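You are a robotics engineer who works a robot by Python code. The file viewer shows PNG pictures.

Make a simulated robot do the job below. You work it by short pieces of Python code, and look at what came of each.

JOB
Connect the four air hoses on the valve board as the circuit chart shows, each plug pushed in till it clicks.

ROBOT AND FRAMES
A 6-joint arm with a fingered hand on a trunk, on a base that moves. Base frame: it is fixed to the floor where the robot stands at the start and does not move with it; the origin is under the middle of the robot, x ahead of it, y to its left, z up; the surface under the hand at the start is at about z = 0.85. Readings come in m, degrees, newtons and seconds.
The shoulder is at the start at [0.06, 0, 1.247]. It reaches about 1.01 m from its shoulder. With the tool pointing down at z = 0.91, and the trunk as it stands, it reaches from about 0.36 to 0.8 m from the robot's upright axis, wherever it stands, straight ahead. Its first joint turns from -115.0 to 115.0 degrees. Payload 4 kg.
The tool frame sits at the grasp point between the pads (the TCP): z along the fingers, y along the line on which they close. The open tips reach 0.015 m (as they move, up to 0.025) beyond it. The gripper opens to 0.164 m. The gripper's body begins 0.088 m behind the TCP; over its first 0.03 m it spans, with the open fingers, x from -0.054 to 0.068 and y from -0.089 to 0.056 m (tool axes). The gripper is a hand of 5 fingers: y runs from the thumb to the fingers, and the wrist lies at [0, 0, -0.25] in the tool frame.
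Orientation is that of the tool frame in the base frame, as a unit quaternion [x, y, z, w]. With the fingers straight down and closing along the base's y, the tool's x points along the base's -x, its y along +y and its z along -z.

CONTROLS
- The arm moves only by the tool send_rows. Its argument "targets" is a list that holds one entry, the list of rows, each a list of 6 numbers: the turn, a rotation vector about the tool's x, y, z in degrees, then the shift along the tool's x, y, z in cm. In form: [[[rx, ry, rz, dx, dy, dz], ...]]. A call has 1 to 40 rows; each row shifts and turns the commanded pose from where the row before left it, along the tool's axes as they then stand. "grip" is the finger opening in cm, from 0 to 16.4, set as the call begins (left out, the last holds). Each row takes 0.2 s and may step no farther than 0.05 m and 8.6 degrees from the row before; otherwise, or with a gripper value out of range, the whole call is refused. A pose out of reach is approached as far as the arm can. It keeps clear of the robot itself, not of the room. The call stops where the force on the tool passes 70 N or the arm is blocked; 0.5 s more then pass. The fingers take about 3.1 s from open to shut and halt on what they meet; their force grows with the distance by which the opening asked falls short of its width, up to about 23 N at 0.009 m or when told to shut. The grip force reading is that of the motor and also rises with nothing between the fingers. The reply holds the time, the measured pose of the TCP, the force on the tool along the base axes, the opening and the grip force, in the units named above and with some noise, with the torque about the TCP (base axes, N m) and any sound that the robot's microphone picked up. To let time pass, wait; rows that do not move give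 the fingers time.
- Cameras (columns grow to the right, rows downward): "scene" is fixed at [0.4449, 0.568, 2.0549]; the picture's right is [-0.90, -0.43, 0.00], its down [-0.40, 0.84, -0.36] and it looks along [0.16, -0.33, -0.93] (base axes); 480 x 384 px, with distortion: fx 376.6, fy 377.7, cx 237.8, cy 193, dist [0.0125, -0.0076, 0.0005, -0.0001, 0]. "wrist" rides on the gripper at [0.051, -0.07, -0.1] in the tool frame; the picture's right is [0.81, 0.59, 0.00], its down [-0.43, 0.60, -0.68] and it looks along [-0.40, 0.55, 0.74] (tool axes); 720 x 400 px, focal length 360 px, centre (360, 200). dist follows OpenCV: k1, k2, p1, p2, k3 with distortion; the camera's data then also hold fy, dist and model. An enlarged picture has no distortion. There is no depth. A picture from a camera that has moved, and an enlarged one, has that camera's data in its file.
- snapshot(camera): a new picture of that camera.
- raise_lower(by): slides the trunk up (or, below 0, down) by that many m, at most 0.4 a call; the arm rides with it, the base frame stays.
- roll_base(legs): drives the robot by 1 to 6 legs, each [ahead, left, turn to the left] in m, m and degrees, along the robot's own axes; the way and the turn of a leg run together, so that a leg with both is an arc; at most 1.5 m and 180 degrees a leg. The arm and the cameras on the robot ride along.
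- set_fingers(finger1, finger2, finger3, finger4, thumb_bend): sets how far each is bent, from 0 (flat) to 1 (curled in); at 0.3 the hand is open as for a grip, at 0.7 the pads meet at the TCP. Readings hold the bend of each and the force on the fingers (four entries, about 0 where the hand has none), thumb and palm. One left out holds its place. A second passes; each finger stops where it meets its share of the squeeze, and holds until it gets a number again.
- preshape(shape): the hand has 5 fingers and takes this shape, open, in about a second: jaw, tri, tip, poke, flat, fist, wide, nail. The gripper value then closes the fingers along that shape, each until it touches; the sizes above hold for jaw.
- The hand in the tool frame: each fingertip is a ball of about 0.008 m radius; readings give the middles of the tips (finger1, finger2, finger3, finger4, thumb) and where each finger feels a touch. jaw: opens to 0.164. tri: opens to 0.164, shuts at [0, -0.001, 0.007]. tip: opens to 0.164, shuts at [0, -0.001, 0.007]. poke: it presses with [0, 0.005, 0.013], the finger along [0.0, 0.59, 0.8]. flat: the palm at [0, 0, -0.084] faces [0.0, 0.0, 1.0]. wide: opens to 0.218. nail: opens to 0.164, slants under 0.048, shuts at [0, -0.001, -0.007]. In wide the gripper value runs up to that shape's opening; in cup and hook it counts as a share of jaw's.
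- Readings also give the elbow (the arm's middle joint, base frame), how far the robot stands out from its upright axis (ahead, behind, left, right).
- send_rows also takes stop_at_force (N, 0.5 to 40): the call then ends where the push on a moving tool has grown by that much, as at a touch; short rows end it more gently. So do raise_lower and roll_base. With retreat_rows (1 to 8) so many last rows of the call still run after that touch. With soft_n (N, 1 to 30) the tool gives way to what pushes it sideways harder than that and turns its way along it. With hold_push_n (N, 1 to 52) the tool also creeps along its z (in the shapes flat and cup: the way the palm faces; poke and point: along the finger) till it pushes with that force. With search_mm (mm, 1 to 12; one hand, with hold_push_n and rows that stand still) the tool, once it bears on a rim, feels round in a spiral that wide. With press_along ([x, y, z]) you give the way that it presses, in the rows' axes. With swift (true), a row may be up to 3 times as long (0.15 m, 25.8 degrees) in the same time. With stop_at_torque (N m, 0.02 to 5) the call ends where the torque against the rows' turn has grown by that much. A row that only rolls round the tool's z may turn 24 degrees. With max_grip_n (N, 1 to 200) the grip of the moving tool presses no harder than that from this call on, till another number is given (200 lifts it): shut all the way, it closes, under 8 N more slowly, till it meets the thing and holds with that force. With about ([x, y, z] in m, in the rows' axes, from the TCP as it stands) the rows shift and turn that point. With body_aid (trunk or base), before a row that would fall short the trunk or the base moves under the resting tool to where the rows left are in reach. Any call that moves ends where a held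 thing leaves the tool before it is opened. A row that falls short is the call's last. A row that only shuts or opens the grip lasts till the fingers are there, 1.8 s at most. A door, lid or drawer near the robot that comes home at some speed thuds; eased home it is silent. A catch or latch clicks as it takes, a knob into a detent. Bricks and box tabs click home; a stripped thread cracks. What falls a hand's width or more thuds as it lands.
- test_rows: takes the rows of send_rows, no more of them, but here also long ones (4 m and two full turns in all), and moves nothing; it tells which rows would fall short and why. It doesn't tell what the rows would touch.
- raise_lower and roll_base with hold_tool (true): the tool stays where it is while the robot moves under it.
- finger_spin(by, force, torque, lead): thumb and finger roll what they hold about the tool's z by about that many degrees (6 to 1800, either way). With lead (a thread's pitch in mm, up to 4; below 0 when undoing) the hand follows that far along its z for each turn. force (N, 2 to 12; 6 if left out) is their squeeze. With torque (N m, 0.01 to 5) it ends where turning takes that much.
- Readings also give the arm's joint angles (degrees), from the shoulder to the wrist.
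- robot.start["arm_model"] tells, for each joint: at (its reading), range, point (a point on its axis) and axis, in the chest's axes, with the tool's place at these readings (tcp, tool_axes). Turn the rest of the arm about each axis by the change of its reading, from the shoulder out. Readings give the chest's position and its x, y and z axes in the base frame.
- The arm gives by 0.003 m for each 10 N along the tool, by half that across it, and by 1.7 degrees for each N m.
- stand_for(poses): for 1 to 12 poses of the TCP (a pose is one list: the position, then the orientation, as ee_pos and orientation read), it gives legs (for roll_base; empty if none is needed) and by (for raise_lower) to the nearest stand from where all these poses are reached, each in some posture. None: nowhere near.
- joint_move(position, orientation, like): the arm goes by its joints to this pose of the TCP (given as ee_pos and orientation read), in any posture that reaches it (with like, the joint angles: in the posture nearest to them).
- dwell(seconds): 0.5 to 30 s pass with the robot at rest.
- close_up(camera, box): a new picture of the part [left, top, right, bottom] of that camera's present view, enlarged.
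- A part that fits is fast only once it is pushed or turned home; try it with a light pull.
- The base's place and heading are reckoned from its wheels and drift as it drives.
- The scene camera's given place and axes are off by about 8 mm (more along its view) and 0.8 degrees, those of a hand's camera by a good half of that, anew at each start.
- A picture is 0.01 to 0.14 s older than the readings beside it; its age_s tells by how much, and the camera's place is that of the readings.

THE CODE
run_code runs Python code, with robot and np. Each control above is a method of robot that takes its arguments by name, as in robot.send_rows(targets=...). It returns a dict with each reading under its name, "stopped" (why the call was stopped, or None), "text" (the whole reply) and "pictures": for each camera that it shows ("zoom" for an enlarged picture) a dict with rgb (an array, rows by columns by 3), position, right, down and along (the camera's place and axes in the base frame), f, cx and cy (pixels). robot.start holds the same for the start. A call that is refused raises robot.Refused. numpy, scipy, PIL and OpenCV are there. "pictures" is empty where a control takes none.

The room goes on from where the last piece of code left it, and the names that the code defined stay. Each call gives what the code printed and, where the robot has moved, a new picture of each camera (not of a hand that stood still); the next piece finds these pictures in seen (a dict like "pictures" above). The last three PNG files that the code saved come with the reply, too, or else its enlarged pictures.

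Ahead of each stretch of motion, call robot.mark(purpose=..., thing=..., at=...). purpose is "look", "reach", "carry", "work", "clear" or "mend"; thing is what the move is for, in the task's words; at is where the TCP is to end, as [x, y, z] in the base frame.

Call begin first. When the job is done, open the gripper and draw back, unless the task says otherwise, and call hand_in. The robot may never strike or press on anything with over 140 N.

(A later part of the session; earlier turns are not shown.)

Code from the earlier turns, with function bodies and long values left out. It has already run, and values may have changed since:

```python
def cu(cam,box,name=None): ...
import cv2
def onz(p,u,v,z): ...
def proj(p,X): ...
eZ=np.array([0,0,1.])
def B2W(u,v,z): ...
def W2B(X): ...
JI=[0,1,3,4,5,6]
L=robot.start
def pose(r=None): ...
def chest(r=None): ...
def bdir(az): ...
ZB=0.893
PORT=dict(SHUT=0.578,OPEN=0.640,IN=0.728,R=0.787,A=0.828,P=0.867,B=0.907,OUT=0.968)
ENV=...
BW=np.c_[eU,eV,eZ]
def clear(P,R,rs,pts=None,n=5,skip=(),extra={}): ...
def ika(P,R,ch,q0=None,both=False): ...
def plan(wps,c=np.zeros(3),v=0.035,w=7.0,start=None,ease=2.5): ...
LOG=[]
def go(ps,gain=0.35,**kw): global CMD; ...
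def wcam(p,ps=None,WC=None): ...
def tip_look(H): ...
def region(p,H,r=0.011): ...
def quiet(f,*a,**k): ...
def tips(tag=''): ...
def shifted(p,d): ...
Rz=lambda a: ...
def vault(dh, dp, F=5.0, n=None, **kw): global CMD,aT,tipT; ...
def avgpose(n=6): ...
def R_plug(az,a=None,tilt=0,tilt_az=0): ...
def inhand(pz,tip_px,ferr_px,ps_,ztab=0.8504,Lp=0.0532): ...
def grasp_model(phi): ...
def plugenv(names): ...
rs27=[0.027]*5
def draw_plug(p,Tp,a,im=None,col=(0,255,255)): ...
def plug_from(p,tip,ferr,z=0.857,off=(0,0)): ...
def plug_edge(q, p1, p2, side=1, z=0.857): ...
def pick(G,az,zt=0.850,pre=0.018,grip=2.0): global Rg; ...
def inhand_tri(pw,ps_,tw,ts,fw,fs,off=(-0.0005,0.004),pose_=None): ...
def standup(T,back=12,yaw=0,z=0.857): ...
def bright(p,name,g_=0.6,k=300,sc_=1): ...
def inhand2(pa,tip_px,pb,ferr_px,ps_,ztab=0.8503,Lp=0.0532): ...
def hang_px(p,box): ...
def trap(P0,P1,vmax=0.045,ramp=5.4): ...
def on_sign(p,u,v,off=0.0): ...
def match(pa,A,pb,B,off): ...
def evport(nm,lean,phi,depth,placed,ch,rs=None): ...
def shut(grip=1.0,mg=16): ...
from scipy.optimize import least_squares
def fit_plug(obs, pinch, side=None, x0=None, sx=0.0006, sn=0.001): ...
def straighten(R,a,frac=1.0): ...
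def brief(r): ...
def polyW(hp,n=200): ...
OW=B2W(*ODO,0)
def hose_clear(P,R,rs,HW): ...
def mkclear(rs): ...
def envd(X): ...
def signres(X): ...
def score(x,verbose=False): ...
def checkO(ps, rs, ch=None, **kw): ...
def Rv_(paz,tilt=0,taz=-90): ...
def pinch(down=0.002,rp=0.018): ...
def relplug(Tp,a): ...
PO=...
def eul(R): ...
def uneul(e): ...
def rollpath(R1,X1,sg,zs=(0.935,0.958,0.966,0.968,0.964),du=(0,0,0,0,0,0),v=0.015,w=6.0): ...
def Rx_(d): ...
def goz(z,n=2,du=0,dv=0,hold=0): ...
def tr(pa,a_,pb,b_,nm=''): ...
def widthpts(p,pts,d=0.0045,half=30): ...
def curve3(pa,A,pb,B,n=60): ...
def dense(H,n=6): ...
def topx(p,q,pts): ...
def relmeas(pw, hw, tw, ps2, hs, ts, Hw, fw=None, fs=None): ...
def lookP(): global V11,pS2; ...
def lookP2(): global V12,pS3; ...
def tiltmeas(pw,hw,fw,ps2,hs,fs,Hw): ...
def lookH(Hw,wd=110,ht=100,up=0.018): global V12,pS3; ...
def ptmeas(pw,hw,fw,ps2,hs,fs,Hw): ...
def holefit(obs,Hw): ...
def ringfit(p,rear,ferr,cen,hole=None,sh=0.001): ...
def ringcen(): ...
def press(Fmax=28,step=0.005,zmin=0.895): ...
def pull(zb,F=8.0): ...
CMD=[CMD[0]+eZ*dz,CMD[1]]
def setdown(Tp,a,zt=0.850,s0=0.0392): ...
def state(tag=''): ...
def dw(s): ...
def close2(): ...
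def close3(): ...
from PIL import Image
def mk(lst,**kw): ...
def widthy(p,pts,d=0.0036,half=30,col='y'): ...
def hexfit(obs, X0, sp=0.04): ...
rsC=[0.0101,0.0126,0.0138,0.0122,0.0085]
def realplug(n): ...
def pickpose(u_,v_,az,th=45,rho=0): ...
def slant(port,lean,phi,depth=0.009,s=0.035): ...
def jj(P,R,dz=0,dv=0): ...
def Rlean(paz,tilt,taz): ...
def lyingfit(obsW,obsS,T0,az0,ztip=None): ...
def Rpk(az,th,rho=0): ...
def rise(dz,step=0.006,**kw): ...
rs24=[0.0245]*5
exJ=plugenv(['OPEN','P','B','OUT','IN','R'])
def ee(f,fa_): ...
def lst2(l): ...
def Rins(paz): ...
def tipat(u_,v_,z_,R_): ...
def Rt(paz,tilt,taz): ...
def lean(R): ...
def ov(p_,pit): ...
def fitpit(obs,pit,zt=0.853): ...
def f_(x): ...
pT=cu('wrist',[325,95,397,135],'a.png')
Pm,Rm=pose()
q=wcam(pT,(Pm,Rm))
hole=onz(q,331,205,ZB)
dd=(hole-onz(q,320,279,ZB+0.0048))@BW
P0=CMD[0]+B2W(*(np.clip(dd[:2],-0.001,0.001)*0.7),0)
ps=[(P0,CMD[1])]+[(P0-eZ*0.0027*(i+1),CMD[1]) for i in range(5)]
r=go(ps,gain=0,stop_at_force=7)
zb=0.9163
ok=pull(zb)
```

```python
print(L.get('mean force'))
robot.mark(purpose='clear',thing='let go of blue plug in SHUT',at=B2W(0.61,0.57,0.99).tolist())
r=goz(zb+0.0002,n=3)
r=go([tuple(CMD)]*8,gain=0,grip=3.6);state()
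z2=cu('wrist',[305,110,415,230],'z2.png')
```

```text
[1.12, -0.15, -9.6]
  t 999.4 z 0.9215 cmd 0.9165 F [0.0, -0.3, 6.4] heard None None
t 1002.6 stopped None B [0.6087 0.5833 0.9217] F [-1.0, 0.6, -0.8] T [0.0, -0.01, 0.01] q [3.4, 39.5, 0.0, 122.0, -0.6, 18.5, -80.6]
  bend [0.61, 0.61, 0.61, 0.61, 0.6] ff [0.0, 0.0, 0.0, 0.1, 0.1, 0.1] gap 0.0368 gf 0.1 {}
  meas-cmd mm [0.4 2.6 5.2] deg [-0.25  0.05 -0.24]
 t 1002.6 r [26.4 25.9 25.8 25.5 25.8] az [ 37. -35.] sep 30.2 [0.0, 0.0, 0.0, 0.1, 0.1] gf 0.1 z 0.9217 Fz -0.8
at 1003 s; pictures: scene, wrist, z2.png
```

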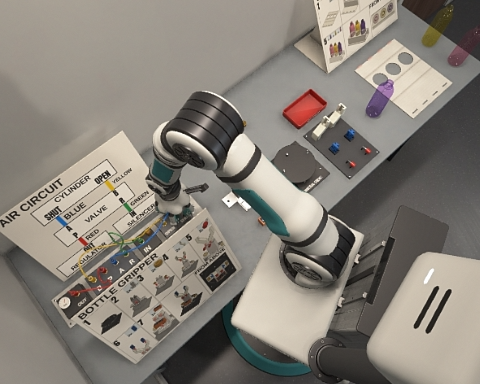

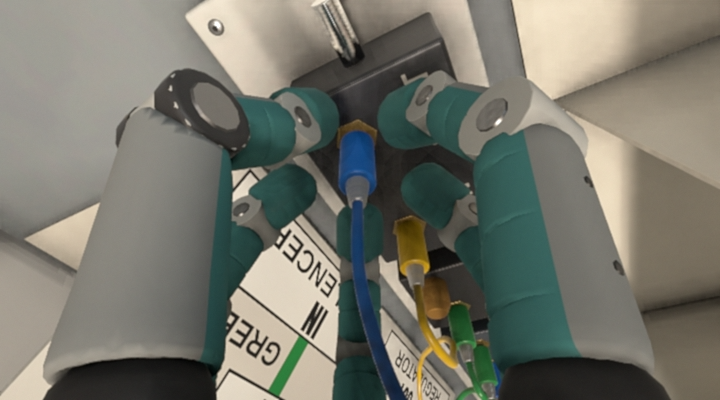

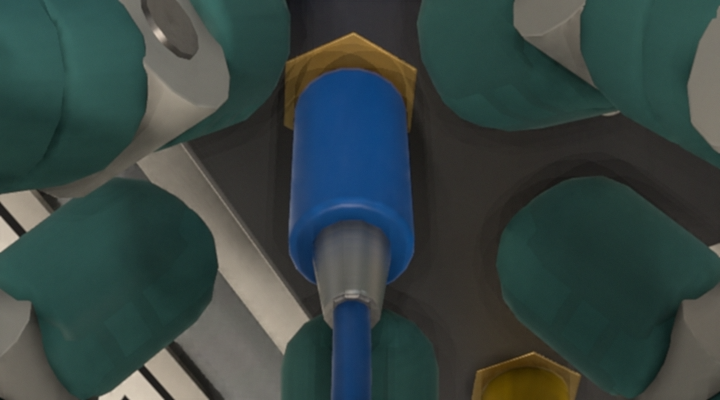

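```python
pa_=cu('wrist',[330,115,390,215],'a.png');pb_=cu('wrist',[385,205,445,295],'b.png')
print(pa_['f'],pb_['f'])
```

```text
1441.4 1601.5
at 1003 s; pictures: a.png, b.png
```

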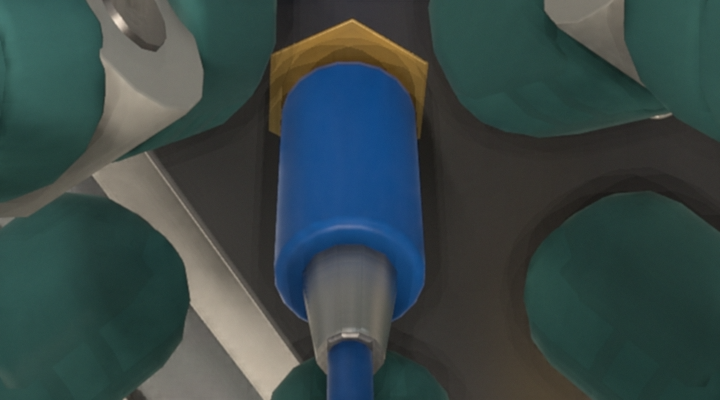

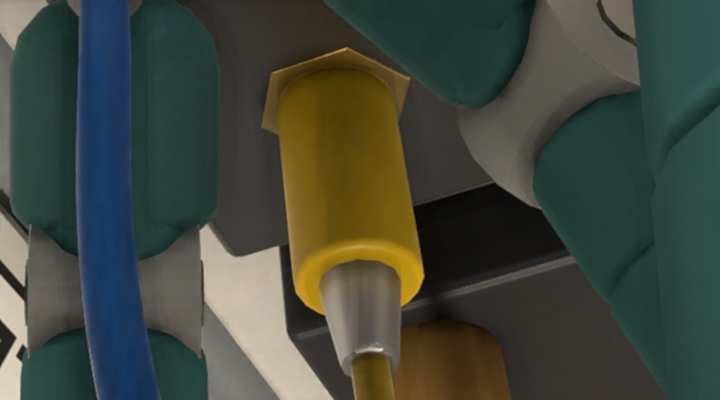

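```python
def seat(p,corners,rear,ferr,name,ps_=None,q=None):
    q=q or wcam(p,ps_ or pose())
    X0=B2W(*PO[name],ZB)
    Xc=np.array([onz(q,*c_,ZB) for c_ in corners])
    s0=least_squares(lambda x:np.linalg.norm(Xc-(X0+B2W(x[0],x[1],0)),axis=1)-0.009235,[0,0]);C0=X0+B2W(*s0.x,0)
    azs=[np.round(np.degrees(np.arctan2(*((x-C0)@BW)[[1,0]]))/60)*60 for x in Xc]
    a0=[np.degrees(np.arctan2(*((x-C0)@BW)[[1,0]])) for x in Xc];off=np.degrees(np.angle(np.mean(np.exp(6j*np.radians(a0)))))/6
    azs=[np.round((a_-off)/60)*60 for a_ in a0]
    def res(x):
        C=C0+B2W(x[0],x[1],x[5]);out=[]
        for az_,c_ in zip(azs,corners): out+=list(proj(q,C+0.009235*bdir(az_+x[2]))-np.array(c_))
        ax=eZ+B2W(x[4],x[6],0)
        out+=list(proj(q,C+ax*(0.0255+x[3]))-np.array(rear))+list(proj(q,C+ax*(0.0352+x[3]))-np.array(ferr))
        return np.r_[out,x[4]/0.003,x[6]/0.003,x[5]/0.001]
    s_=least_squares(res,[0,0,off,0,0,0,0],x_scale=[1e-3,1e-3,1,1e-3,0.01,1e-3,0.01])
    print(name,'gap mm',round(s_.x[3]*1000,1),'rot',round(s_.x[2],1),'dz',round(s_.x[5]*1000,1),'tilt',np.round(s_.x[[4,6]],3),'rms',round(np.sqrt(np.mean(s_.fun**2)),1))
    C=C0+B2W(s_.x[0],s_.x[1],s_.x[5])
    return draw_plug(q,C+eZ*(s_.x[3]-0.018),-eZ)
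i1=seat(pa_,[(352,19),(428,64),(421,136),(272,54),(269,132)],(350,274),(350,354),'SHUT')
i2=seat(pb_,[(346,47),(410,79),(272,71),(262,127)],(358,277),(371,362),'OPEN')
Image.fromarray(np.vstack([i1,i2])).save('a.png')
```

```text
SHUT gap mm 3.7 rot 0.7 dz 2.5 tilt [-0.007  0.005] rms 1.7
OPEN gap mm 0.0 rot 0.3 dz 2.2 tilt [-0.001  0.001] rms 1.5
at 1003 s; pictures: a.png
```

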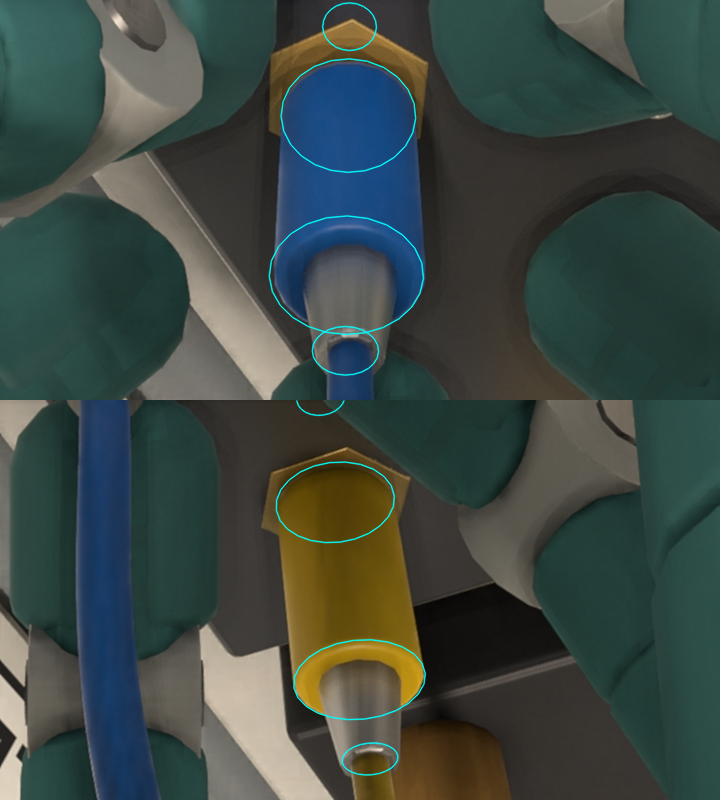

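```python
for i,r_ in enumerate(LOG):
    if r_.get('heard') in ('snap','pop') or (r_['ft_force'][2]<-6):
        print(i,r_['t'],np.round(W2B(np.array(r_['ee_pos'])),4),r_['ft_force'],r_.get('heard'))
zz=cu('scene',[0,0,480,384])
ims=[];ZP={}
sc=robot.snapshot(camera='scene')['pictures']['scene']
for n in ['OPEN','IN','R','A','P','B','OUT']:
    px=proj(sc,B2W(0.612,PORT[n],ZB+0.012));b=[int(round(px[0]))-10,int(round(px[1]))-8];p_=cu('scene',[b[0],b[1],b[0]+20,b[1]+16]);ZP[n]=p_;ims.append(p_['rgb'])
ims+=[np.zeros_like(ims[0])]*2
Image.fromarray(np.vstack([np.hstack(ims[0:3]),np.hstack(ims[3:6]),np.hstack(ims[6:9])])).save('a.png')
```

```text
108 334.6 [0.6087 0.6454 0.9182] [1.1, -0.6, 8.5] snap
121 345.3 [0.6075 0.6458 0.9381] [-0.6, -0.1, -0.3] pop
126 349.8 [0.6096 0.646  0.9171] [-1.1, -1.6, 8.6] snap
130 352.6 [0.6095 0.6464 0.9164] [0.3, 0.9, -6.7] None
131 353.3 [0.6095 0.646  0.9169] [0.2, 2.3, -9.4] None
172 477.3 [0.6048 0.9689 0.9153] [-1.8, -0.2, 8.3] snap
180 484.8 [0.6044 0.9675 0.9341] [0.6, 0.3, 0.3] pop
183 488.0 [0.6053 0.9679 0.9128] [-5.9, -1.0, 18.3] snap
185 490.5 [0.6038 0.9676 0.9159] [-1.2, 2.1, -8.9] None
224 594.4 [0.6145 0.8675 0.9134] [-0.7, 1.4, 16.2] snap
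230 600.9 [0.6142 0.8685 0.9345] [-0.3, -0.4, 0.2] pop
233 604.0 [0.6143 0.867  0.913 ] [0.3, -2.0, 15.6] snap
236 607.0 [0.6138 0.8658 0.9142] [4.3, 2.9, -9.5] None
270 687.9 [0.6066 0.9139 0.9168] [-1.2, 0.3, 10.6] snap
273 691.1 [0.604  0.9148 0.9201] [4.6, 0.1, -10.3] None
274 692.2 [0.6045 0.9146 0.9203] [2.7, 1.8, -7.4] None
275 693.3 [0.6063 0.9156 0.9207] [-2.1, 0.3, -9.8] None
324 808.0 [0.6097 0.7346 0.9177] [-2.3, 1.9, 10.3] snap
330 814.2 [0.6082 0.7327 0.9393] [-0.6, -0.5, -0.1] pop
333 818.1 [0.6103 0.7362 0.917 ] [-2.7, -0.2, 15.5] snap
336 821.1 [0.6084 0.7343 0.9173] [3.5, -2.7, -10.0] None
349 854.3 [0.6086 0.795  0.9184] [-3.3, 1.5, 10.1] snap
352 857.3 [0.6082 0.7965 0.9209] [2.8, 1.5, -9.7] None
383 931.3 [0.6091 0.8326 0.9221] [-1.0, 1.2, 13.6] snap
386 934.5 [0.609  0.8337 0.9241] [0.9, 3.2, -9.5] None
411 987.9 [0.6079 0.5827 0.9177] [-3.1, 1.2, 9.6] snap
416 993.1 [0.6079 0.5824 0.9389] [0.0, -0.6, -0.1] pop
419 996.3 [0.6085 0.5819 0.9163] [0.2, -1.2, 12.1] snap
421 998.6 [0.6087 0.583  0.9219] [0.7, 0.5, -9.7] None
at 1003 s; pictures: a.png
```

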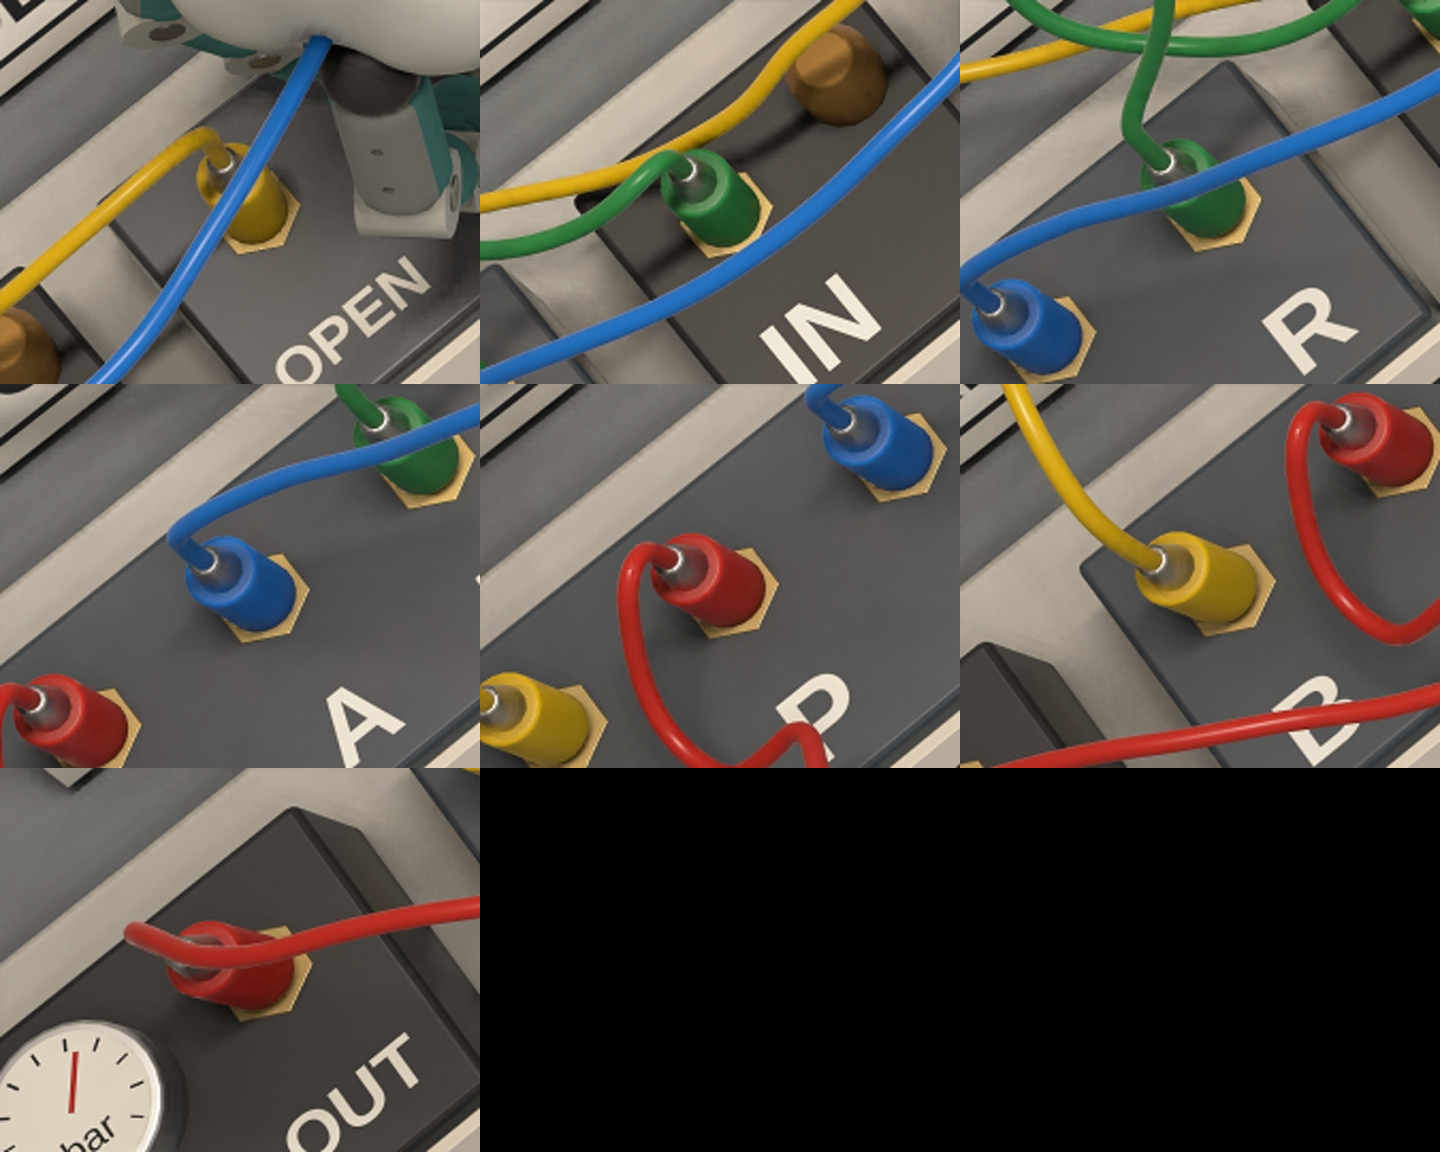

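```python
for a_,b_ in [(124,134),(181,188),(231,239),(268,278),(331,339),(347,355),(381,389),(409,424)]:
    print('--')
    for i in range(a_,min(b_,len(LOG))):
        r_=LOG[i];print(i,r_['t'],round(r_['ee_pos'][2],4),np.round(np.array(r_['ft_force'])@BW,1),r_.get('heard'),r_['finger_gap'])
ims=[]
for n in ['OPEN','IN','R','A','P','B']:
    px=proj(sc,B2W(0.612,PORT[n],ZB+0.012));b=[int(round(px[0]))-5,int(round(px[1]))-4];p_=cu('scene',[b[0],b[1],b[0]+10,b[1]+8]);ZP[n]=p_;ims.append(p_['rgb'])
Image.fromarray(np.vstack([np.hstack(ims[0:3]),np.hstack(ims[3:6])])).save('a.png');print(p_['f'])
```

```text
--
124 348.6 0.922 [-0.2 -0.6  8.8] None 0.0065
125 349.3 0.9193 [ 0.5 -0.2  8.6] None 0.0065
126 349.8 0.9171 [-0.4 -1.9  8.6] snap 0.0065
127 350.5 0.9162 [-0.3 -0.2 13. ] None 0.0067
128 351.1 0.9159 [-2.2 -0.7 20.9] None 0.0067
129 351.6 0.9145 [-2.4 -0.8 30.2] None 0.0067
130 352.6 0.9164 [-0.1  0.9 -6.7] None 0.007
131 353.3 0.9169 [-0.7  2.2 -9.4] None 0.007
132 355.4 0.992 [ 0.8 -0.  -0.1] None 0.034
133 358.8 0.9539 [-0.6  0.7  0.6] None 0.0282
--
181 486.2 0.9235 [-2.7 -0.2  2.7] None 0.0001
182 487.2 0.9174 [-1.8 -1.8 11.5] None 0.0001
183 488.0 0.9128 [-5.1 -3.2 18.3] snap 0.0001
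184 488.9 0.9123 [-1.1 -5.3 29. ] None 0.0001
185 490.5 0.9159 [-1.9  1.5 -8.9] None 0.0001
186 492.4 0.9158 [ 0.3 -5.2 -1.2] None 0.0334
187 494.1 0.9285 [ 0.8 -3.4 -1.9] None 0.0328
--
231 602.3 0.9224 [ 1.7 -0.2  2.3] None 0.0
232 603.2 0.9184 [ 0.9 -1.8 10.5] None 0.0
233 604.0 0.913 [ 1.  -1.7 15.6] snap 0.0
234 604.8 0.9136 [ 0.1 -0.6 25.7] None 0.0
235 605.5 0.9133 [-1.2 -2.4 31.5] None 0.0
236 607.0 0.9142 [ 2.9  4.3 -9.5] None 0.0
237 608.3 0.914 [ 0.5 -0.4 -0.2] None 0.0329
238 613.5 1.0243 [ 0.3  0.5 -1.2] None 0.0326
--
268 686.3 0.9237 [ 2.7 -1.3  2.9] None 0.0053
269 687.1 0.9211 [0.5 0.3 8.7] None 0.0059
270 687.9 0.9168 [-1.2 -0.2 10.6] snap 0.0059
271 688.8 0.9164 [-1.4  0.4 20.6] None 0.006
272 689.6 0.9163 [-2.9 -3.5 30.8] None 0.0063
273 691.1 0.9201 [  4.2   1.9 -10.3] None 0.006
274 692.2 0.9203 [ 1.8  2.7 -7.4] None 0.006
275 693.3 0.9207 [-2.1 -0.5 -9.8] None 0.0064
276 693.9 0.9198 [-5.5 -4.2  4.4] None 0.0064
277 696.5 0.9206 [ 0.  -0.1  1.1] None 0.0287
--
331 816.4 0.9269 [ 1.5 -0.2  3.6] None 0.0063
332 817.3 0.9205 [-0.9  2.4 10.9] None 0.0064
333 818.1 0.917 [-2.4 -1.2 15.5] snap 0.0064
334 818.9 0.9165 [-1.5 -0.9 27.2] None 0.0064
335 819.6 0.9159 [-0.3 -4.2 30. ] None 0.0066
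336 821.1 0.9173 [  4.3  -1.1 -10. ] None 0.0065
337 821.9 0.9169 [ 2.1 -0.4  5.7] None 0.0066
338 824.7 0.917 [0.5 0.6 0.5] None 0.0328
--
347 852.6 0.928 [-1.6 -1.5  2.7] None 0.0078
348 853.4 0.9229 [-1.6 -0.3  7.6] None 0.0078
349 854.3 0.9184 [-3.6  0.1 10.1] snap 0.0083
350 855.0 0.9184 [ 1.7 -1.5 21.6] None 0.0083
351 855.8 0.9181 [-0.6 -1.4 28.2] None 0.0087
352 857.3 0.9209 [ 2.   2.5 -9.7] None 0.0086
353 857.9 0.9206 [2.  1.5 0.5] None 0.0086
354 860.4 0.9202 [-0.1 -0.1 -0.4] None 0.0324
--
381 929.6 0.9305 [-1.4 -1.2  3.5] None 0.0054
382 930.5 0.927 [-1.2  0.5 10.2] None 0.0055
383 931.3 0.9221 [-1.4  0.7 13.6] snap 0.0058
384 932.1 0.9216 [ 0.2 -1.7 25. ] None 0.0061
385 933.0 0.9209 [-1.5 -2.8 28.7] None 0.0061
386 934.5 0.9241 [-0.4  3.3 -9.5] None 0.0058
387 935.1 0.9239 [-1.8  3.4 -2.1] None 0.0058
388 938.0 0.9227 [-0.3  0.8 -0.8] None 0.0194
--
409 986.0 0.926 [-1.1  1.2 -0.1] None 0.0088
410 987.0 0.9226 [-2.9  1.2  6.9] None 0.0091
411 987.9 0.9177 [-3.3 -0.1  9.6] snap 0.0092
412 988.7 0.9161 [-1.7 -2.2 22.8] None 0.0098
413 989.4 0.9159 [-0.8 -0.4 28.7] None 0.0099
414 990.9 0.9212 [ 3.6  1.5 -3.4] None 0.0097
415 991.8 0.9252 [3.1 2.8 0.1] None 0.0097
416 993.1 0.9389 [ 0.2 -0.6 -0.1] pop 0.0097
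417 994.6 0.9275 [1.3 0.6 1.5] None 0.0097
418 995.5 0.9224 [ 1.4 -0.1  7.8] None 0.0098
419 996.3 0.9163 [ 0.6 -1.  12.1] snap 0.0098
420 997.1 0.9176 [-2.9 -2.5 29.3] None 0.0098
421 998.6 0.9219 [ 0.5  0.7 -9.7] None 0.0095
422 999.4 0.9215 [ 0.1 -0.3  6.4] None 0.0096
423 1002.6 0.9217 [-1.2  0.2 -0.8] None 0.0368
5957.0
at 1003 s; pictures: a.png
```

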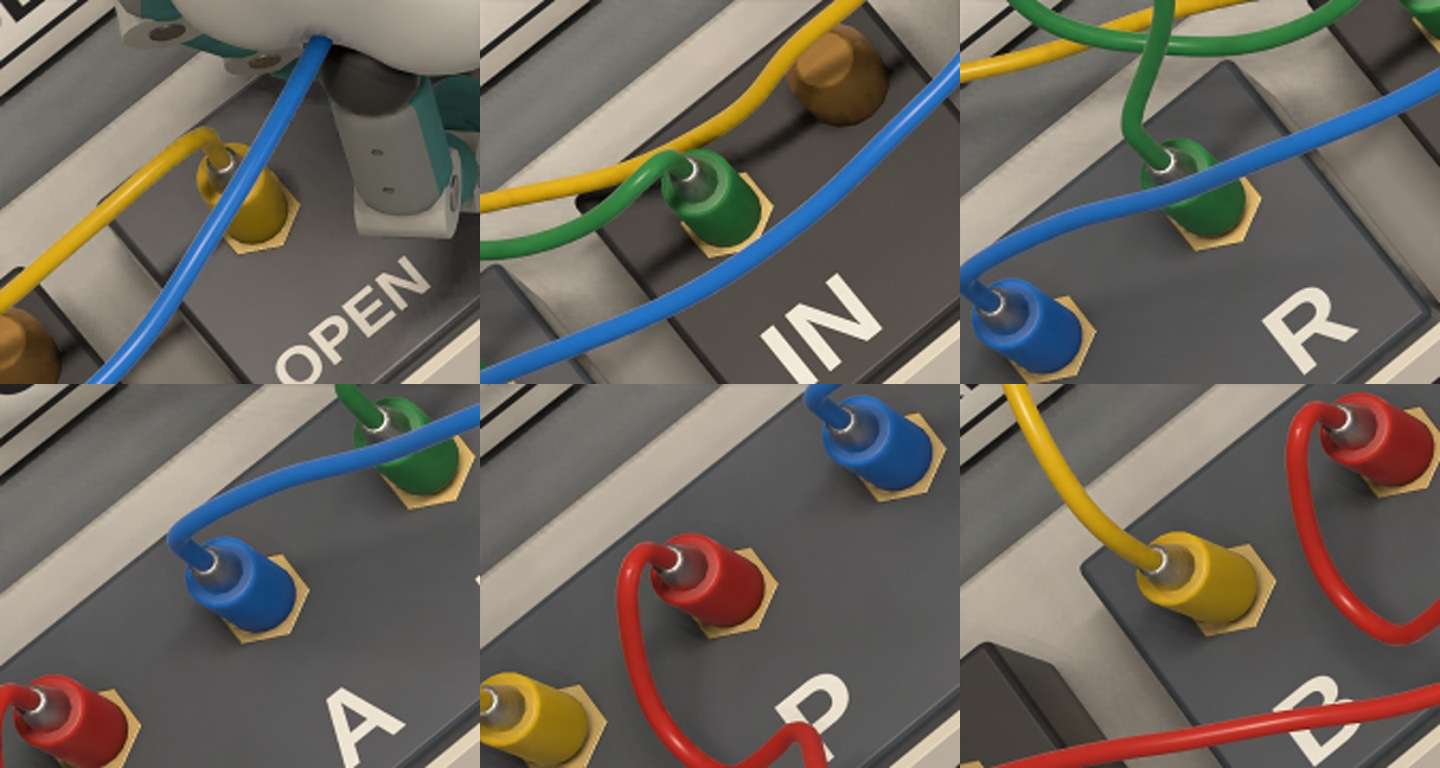

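```python
px=proj(sc,B2W(0.612,PORT['OUT'],ZB+0.012));b=[int(round(px[0]))-5,int(round(px[1]))-4];ZP['OUT']=cu('scene',[b[0],b[1],b[0]+10,b[1]+8])
def crop(n): return cv2.resize(ZP[n]['rgb'][125:275,160:340],None,fx=4,fy=4,interpolation=cv2.INTER_CUBIC)
Image.fromarray(np.vstack([np.hstack([crop('OPEN'),crop('IN')]),np.hstack([crop('R'),crop('A')])])).save('a.png')
Image.fromarray(np.vstack([np.hstack([crop('P'),crop('B')]),np.hstack([crop('OUT'),crop('OUT')*0])])).save('b.png')
```

```text
at 1003 s; pictures: a.png, b.png
```

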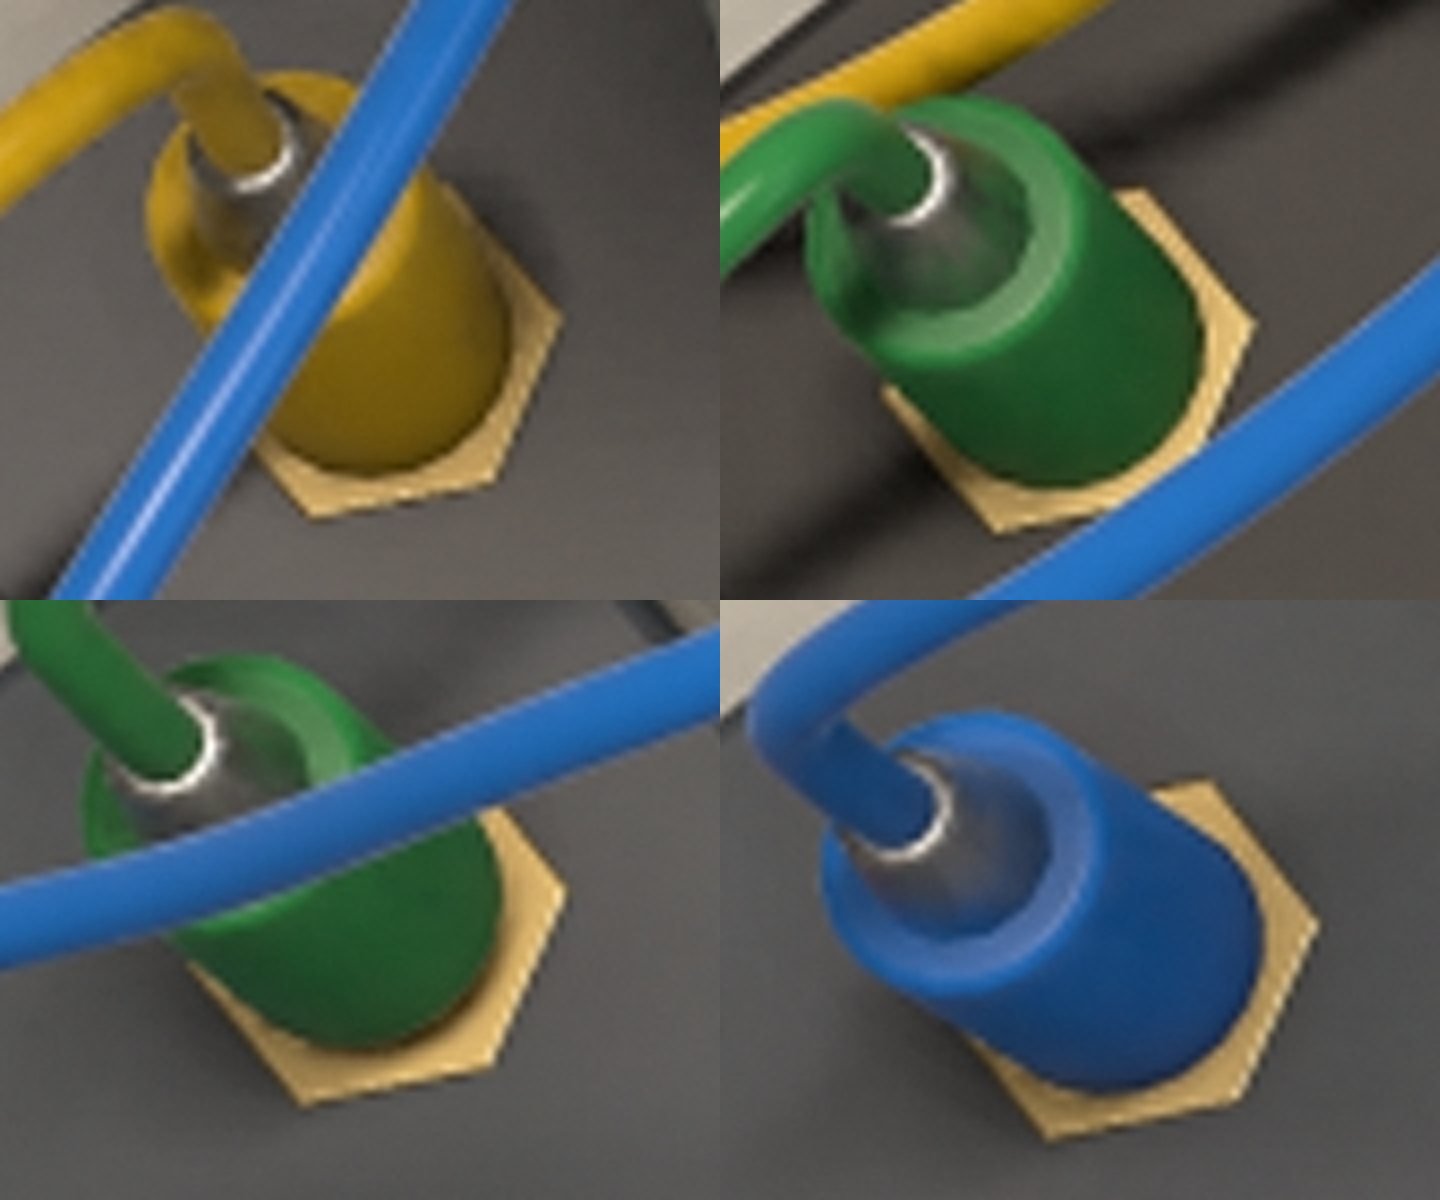

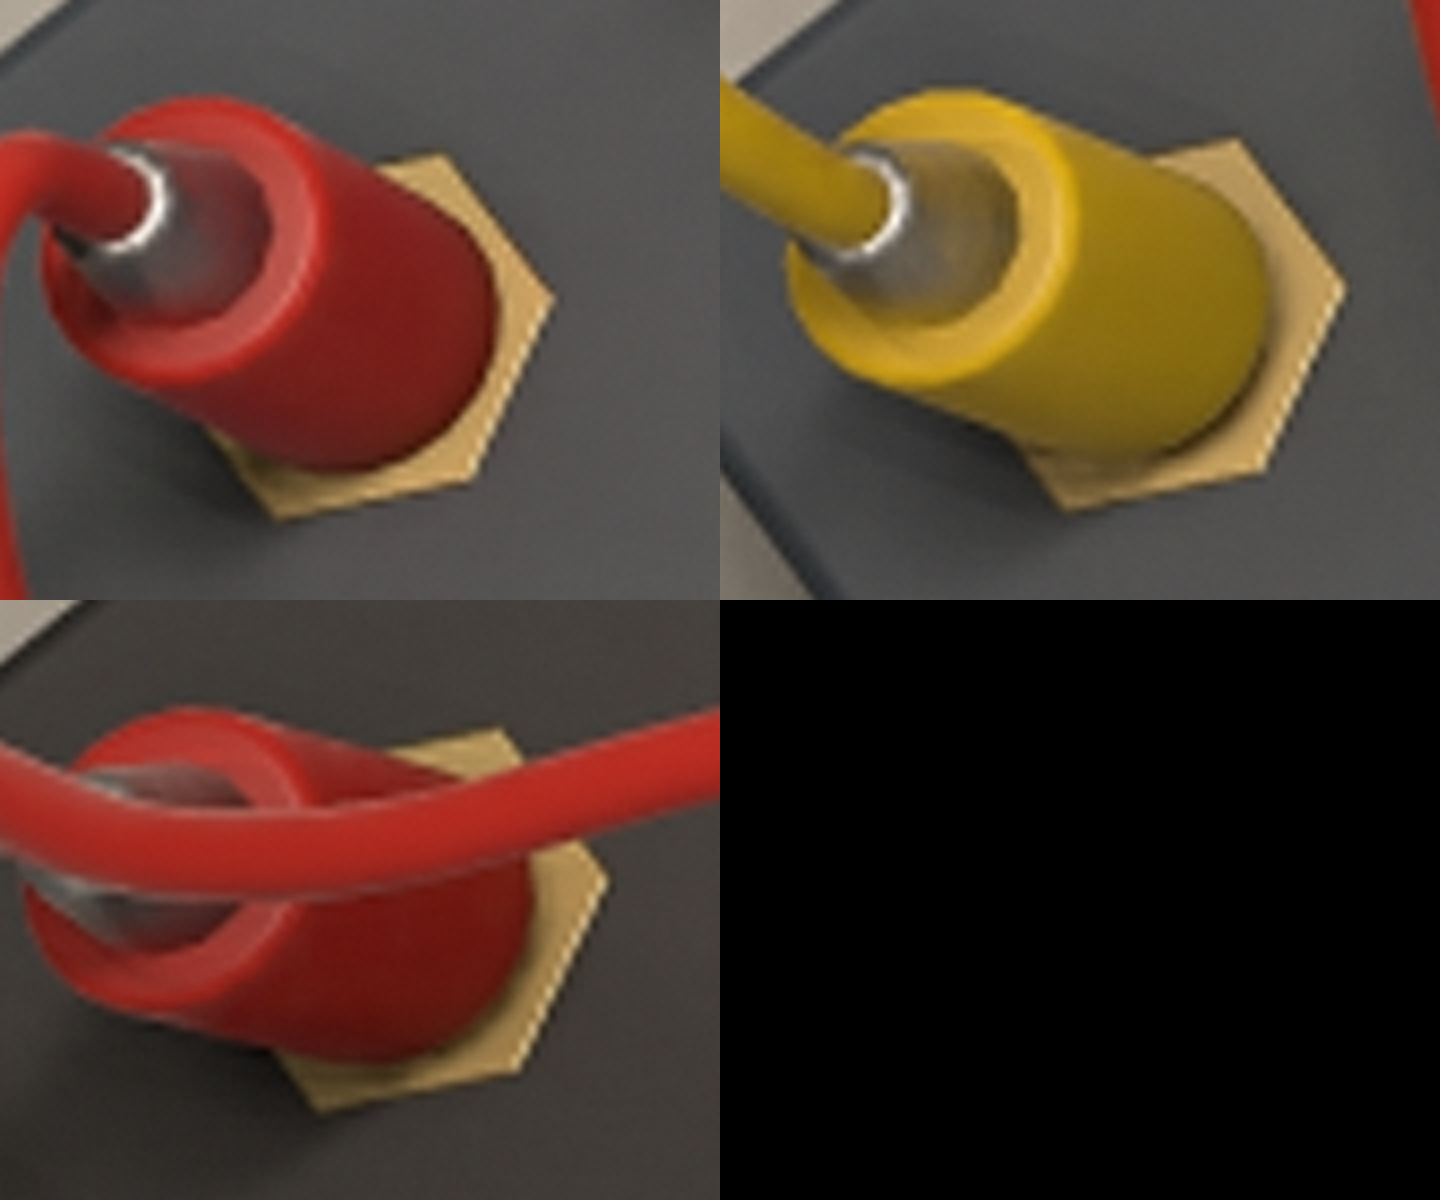

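```python
D={'OPEN':((0,0),[(563,318),(495,483),(312,519)],(283,200),(238,140)),
'IN':((720,0),[(1143,188),(1257,323),(1000,535),(884,393)],(945,232),(895,172)),
'R':((0,600),[(568,892),(495,1065),(305,1107)],(222,795),(165,742)),
'A':((720,600),[(1209,780),(1319,922),(1243,1098),(1049,1140)],(963,855),(897,810)),
'P':((0,0),[(445,154),(555,297),(473,479),(279,521)],(187,241),(115,200)),
'B':((720,0),[(1238,138),(1347,286),(1265,470),(1067,513)],(934,237),(855,205)),
'OUT':((0,600),[(501,728),(609,880),(519,1070),(320,1113)],(170,860),(80,835))}
for n,(o,cs,re_,fe_) in D.items():
    cv=lambda p:((p[0]-o[0]+0.5)/4-0.5+160,(p[1]-o[1]+0.5)/4-0.5+125)
    im=seat(None,[cv(x) for x in cs],cv(re_),cv(fe_),n,q=ZP[n])
```

```text
OPEN gap mm 1.4 rot 0.4 dz 0.0 tilt [0.001 0.002] rms 0.5
IN gap mm 0.7 rot 0.1 dz 0.0 tilt [ 0.    -0.001] rms 0.6
R gap mm 3.7 rot -0.5 dz 0.0 tilt [ 0.001 -0.004] rms 0.8
A gap mm 1.1 rot 0.4 dz 0.0 tilt [0. 0.] rms 0.4
P gap mm 0.4 rot -0.0 dz 0.0 tilt [ 0.001 -0.002] rms 0.4
B gap mm 3.4 rot 0.5 dz 0.1 tilt [-0.001  0.002] rms 0.4
OUT gap mm 2.5 rot 0.3 dz 0.1 tilt [-0.002  0.003] rms 0.7
at 1003 s; pictures: none, as the robot has not moved
```

```python
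CMD=[pose()[0],CMD[1]]
robot.mark(purpose='mend',thing='press blue plug in SHUT flush after the check pull',at=B2W(0.6087,0.583,0.917).tolist())
r=quiet(go,[(CMD[0]+B2W(0.0005,-0.0003,0),CMD[1])]*8,gain=0,grip=0,max_grip_n=200);state();print(np.array(L['ft_force'])@BW)
z0_=pose()[0][2]
if min(L['finger forces'][:5])>8:
    h=press(Fmax=22,step=0.005);print(h);state();print('went',round((z0_-pose()[0][2])*1000,1))
z2=cu('wrist',[305,110,415,230],'z2.png')
```

```text
t 1005.6 r [12.6 11.7 11.3 11.8 11.8] az [ 40. -41.] sep 15.0 [20.5, 22.4, 21.4, 19.6, 22.1] gf 22.8 z 0.9167 Fz 0.3
[-0.8461  0.7308  0.3   ]
  t 1006.6 z 0.9172 cmd 0.9167 F [-1.4, 0.5, 8.9] heard None None
     F [-1.5 -0.1  8.9] ff [21.9, 23.6, 22.8, 20.4, 23.5]
  t 1007.4 z 0.9136 cmd 0.9117 F [-0.8, 0.8, 13.9] heard None None
     F [-1.   0.4 13.9] ff [22.5, 24.2, 23.3, 20.8, 23.9]
  t 1008.3 z 0.9125 cmd 0.9075 F [-2.4, 0.3, 26.9] heard None None
     F [-2.3 -0.6 26.9] ff [25.0, 26.1, 25.2, 22.4, 26.2]
[]
 t 1008.3 r [12.6 12.2 10.8 10.  11.8] az [ 37. -34.] sep 13.4 [25.0, 26.1, 25.2, 22.4, 26.2] gf 23.2 z 0.9125 Fz 26.9
went 4.2
at 1008 s; pictures: scene, wrist, z2.png
```

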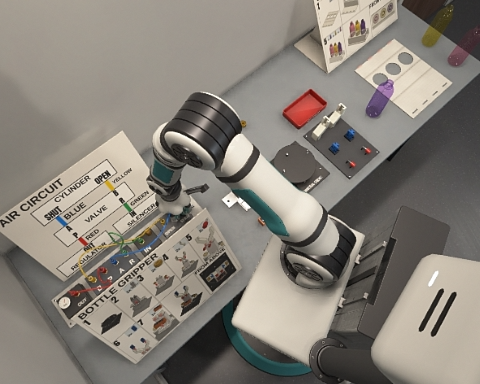

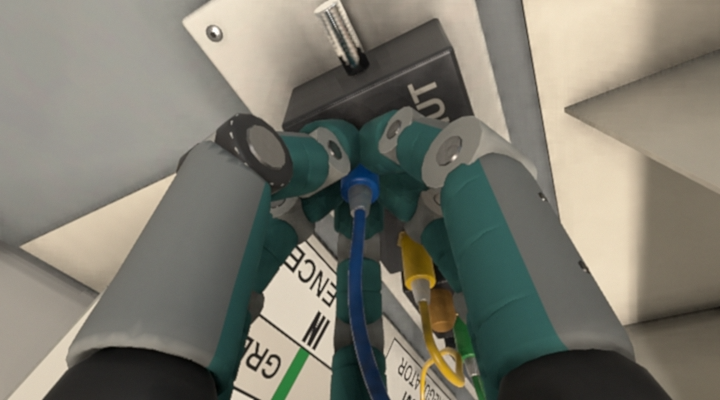

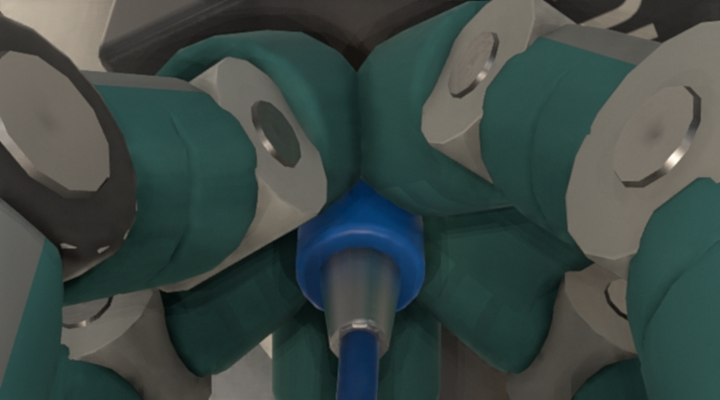

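```python
CMD=[CMD[0]-eZ*0.005,CMD[1]]
robot.mark(purpose='clear',thing='let go of blue plug in SHUT',at=B2W(0.608,0.58,0.99).tolist())
r=goz(CMD[0][2]+0.0095,n=3,hold=1)
r=go([tuple(CMD)]*8,gain=0,grip=3.6);state()
pa_=cu('wrist',[330,115,390,225],'a.png')
z3=cu('scene',[60,180,210,300],'c.png')
```

```text
t 1009.2 z 0.9133 cmd 0.912 F [1.8, -1.0, 0.1] heard None None
t 1012.0 stopped None B [0.6078 0.5822 0.9132] F [-0.4, -0.2, 0.1] T [-0.01, -0.01, 0.01] q [3.5, 40.7, 0.0, 121.7, -0.6, 17.6, -80.6]
  bend [0.61, 0.61, 0.61, 0.61, 0.61] ff [0.0, 0.1, 0.1, 0.0, 0.0, 0.0] gap 0.0358 gf 0.0 {}
  meas-cmd mm [-0.8 -0.7  1.2] deg [-0.22 -0.06 -0.24]
 t 1012.0 r [25.3 26.4 25.4 26.4 26.4] az [ 35. -36.] sep 30.0 [0.0, 0.1, 0.1, 0.0, 0.0] gf 0.0 z 0.9132 Fz 0.1
at 1012 s; pictures: scene, wrist, a.png, c.png
```

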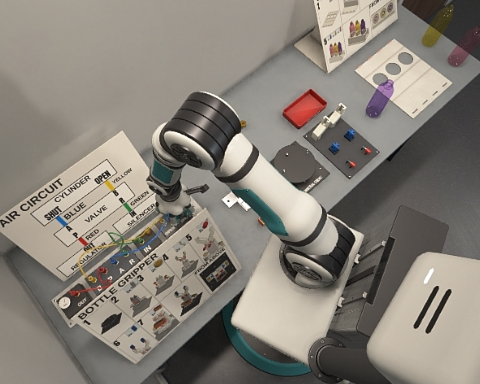

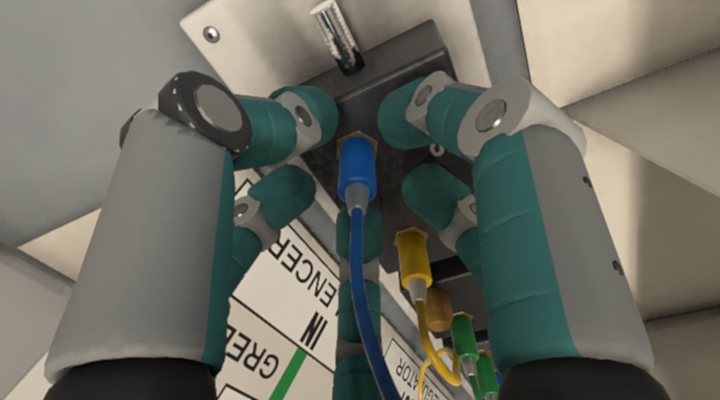

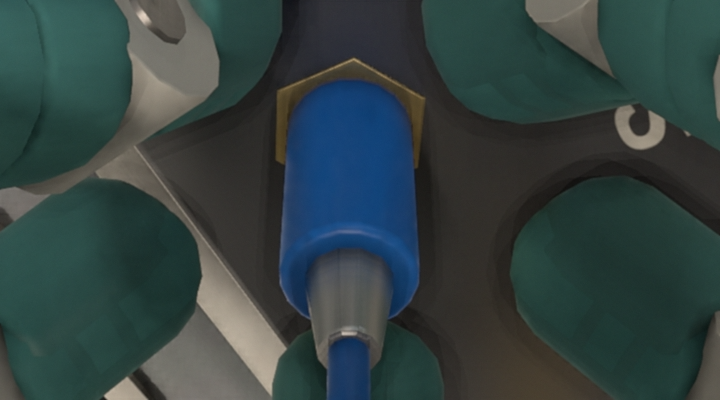

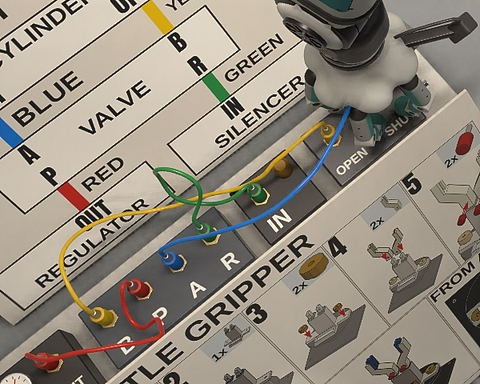

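```python
im=seat(pa_,[(354,58),(425,98),(418,169),(278,89),(276,161)],(349,273),(349,349),'SHUT')
ps=[(CMD[0]+eZ*z_+B2W(0,-max(0,z_-0.03)*0.15,0),CMD[1]) for z_ in (0.002,0.006,0.011,0.016,0.021,0.026,0.031,0.036,0.041,0.046,0.051,0.056,0.061,0.066,0.071,0.076,0.081,0.086,0.090)]
r=go(ps,stop_at_force=4,gain=0);state()
z3=cu('scene',[50,180,210,308],'c.png')
```

```text
SHUT gap mm -1.1 rot 0.2 dz 2.2 tilt [-0.003  0.003] rms 1.4
t 1016.2 stopped None B [0.6078 0.5728 1.0042] F [0.5, 0.1, -0.1] T [-0.01, -0.02, 0.0] q [4.6, 26.5, 0.0, 125.6, -0.4, 27.9, -82.0]
  bend [0.61, 0.61, 0.61, 0.61, 0.61] ff [0.1, 0.0, 0.0, 0.0, 0.0, 0.0] gap 0.0358 gf 0.1 {}
  meas-cmd mm [-0.8 -1.1  2.2] deg [-0.22 -0.06 -0.24]
 t 1016.2 r [25.3 26.4 25.4 26.4 26.4] az [ 35. -36.] sep 30.0 [0.1, 0.0, 0.0, 0.0, 0.0] gf 0.1 z 1.0042 Fz -0.1
at 1016 s; pictures: scene, wrist, c.png
```

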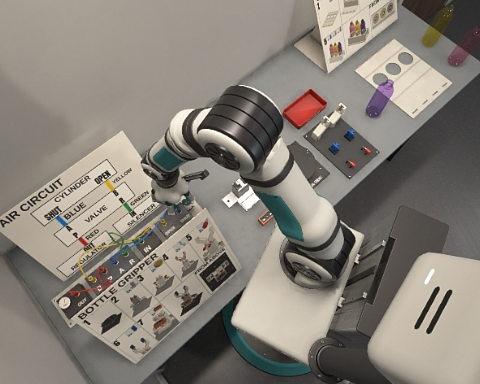

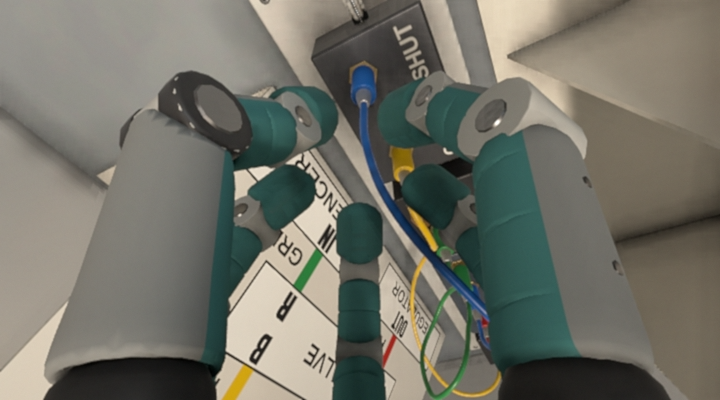

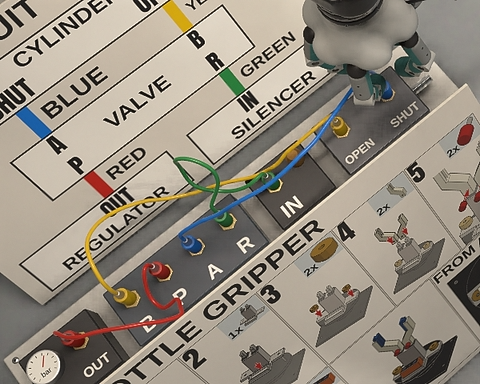

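```python
chp,chR=chest()
exJ.update({'plugSHUT':plugenv(['SHUT'])['plugSHUT']})
for n,pazs in [('R',(80,90,100,108)),('B',(108,116,126,136)),('OUT',(72,86,100,126))]:
    ex={'p'+k:realplug(k) for k in PO if k!=n}
    for paz in pazs:
        R_=Rv_(paz);P_=B2W(*PO[n],0.9215);s_=ika(P_,R_,chest(),both=True)
        print(n,paz,np.round(s_[0][0][JI]),clear(P_-OW,R_,rs24,[x-OW for x in s_[1]],n=3),clear(P_,R_,rs24,n=2,skip=tuple(ENV),extra=ex),clear(P_,R_,rsC,n=1,skip=tuple(ENV),extra=ex))
wp=[(B2W(0.608,0.575,1.04),Rv_(99)),(B2W(0.608,0.62,1.065),Rv_(97)),(B2W(0.607,0.74,1.068),Rv_(92)),(B2W(0.607,0.790,1.05),Rv_(90))]
ps=plan(wp,v=0.03);ps+=[ps[-1]]
checkO(ps,rs27,extra=exJ)
```

```text
R 80 [-19.  48. 101.   0.  30. -39.] [(13, 'blocks', 'f1tip'), (43, 'cone', 'f5mid'), (55, 'air', 'f4prox')] [(2, 'pA', 'f2tip'), (7, 'pIN', 'f5mid')] [(6, 'pA', 'f2mid')]
R 90 [-19.  48. 101.   0.  30. -49.] [(13, 'blocks', 'f1tip'), (41, 'cone', 'f5mid'), (51, 'air', 'f4prox')] [(5, 'pIN', 'f5mid'), (6, 'pA', 'f3tip')] [(9, 'pA', 'f3tip')]
R 100 [-19.  48. 101.   0.  30. -59.] [(13, 'blocks', 'f1tip'), (42, 'cone', 'f5mid'), (49, 'air', 'f4prox')] [(1, 'pA', 'f3tip'), (7, 'pIN', 'f5mid')] [(4, 'pA', 'f3mid')]
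R 108 [-19.  48. 101.   0.  30. -67.] [(13, 'blocks', 'f1tip'), (43, 'cone', 'f5mid'), (49, 'air', 'f4prox')] [(-3, 'pA', 'f3tip'), (11, 'pIN', 'f5mid')] [(1, 'pA', 'f3mid')]
B 108 [-27.  57.  82.   0.  41. -58.] [(13, 'blocks', 'f1tip'), (41, 'gauge', 'f3mid'), (48, 'air', 'f4prox')] [(-1, 'pP', 'f5mid'), (13, 'pOUT', 'f3mid')] [(5, 'pP', 'f5mid')]
B 116 [-27.  57.  82.   0.  41. -66.] [(13, 'blocks', 'f1tip'), (39, 'gauge', 'f3mid'), (49, 'air', 'f4prox')] [(2, 'pP', 'f5tip'), (9, 'pOUT', 'f3mid')] [(8, 'pP', 'f5mid')]
B 126 [-27.  57.  82.   0.  41. -76.] [(13, 'blocks', 'f1tip'), (38, 'gauge', 'f3mid'), (50, 'air', 'f4prox')] [(7, 'pOUT', 'f3mid'), (7, 'pP', 'f5tip')] [(11, 'pP', 'f5mid')]
B 136 [-27.  57.  82.   0.  41. -86.] [(13, 'blocks', 'f1tip'), (39, 'gauge', 'f3mid'), (42, 'rib2', 'f2prox')] [(3, 'pP', 'f1tip'), (8, 'pOUT', 'f3mid')] [(8, 'pP', 'f1mid')]
OUT 72 [-31.  64.  69.   0.  48. -19.] [(-2, 'gauge', 'f2tip'), (13, 'blocks', 'f1tip'), (26, 'rib2', 'cam')] [(12, 'pB', 'f5mid'), (44, 'pP', 'f5mid')] [(20, 'pB', 'f5mid')]
OUT 86 [-31.  64.  69.   0.  48. -33.] [(-2, 'gauge', 'f2tip'), (13, 'blocks', 'f1tip'), (42, 'rib2', 'cam')] [(6, 'pB', 'f5mid'), (39, 'pP', 'f5prox')] [(17, 'pB', 'f5mid')]
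OUT 100 [-31.  64.  69.   0.  48. -47.] [(-2, 'gauge', 'f3tip'), (13, 'blocks', 'f1tip'), (49, 'air', 'f4prox')] [(7, 'pB', 'f5mid'), (40, 'pP', 'f5prox')] [(17, 'pB', 'f5mid')]
OUT 126 [-31.  64.  69.   0.  48. -73.] [(-2, 'gauge', 'f3tip'), (13, 'blocks', 'f1tip'), (51, 'air', 'f4prox')] [(21, 'pB', 'f5mid'), (54, 'pP', 'f5mid')] [(27, 'pB', 'f5mid')]
12 rows; qmin [-19.  20. 105.  -0.  28. -82.] qmax [  5.  32. 126.   0.  42. -49.] maxstep [3. 3. 3. 0. 3. 5.] end [-19.  32. 105.   0.  42. -49.] 
    [(53, 'bsign', 'f1prox', 7), (64, 'plugSHUT', 'f2tip', 0), (65, 'rib1', 'f1prox', 5), (76, 'plugOPEN', 'f3tip', 0), (82, 'rib2', 'f2prox', 9)]
at 1016 s; pictures: none, as the robot has not moved
```

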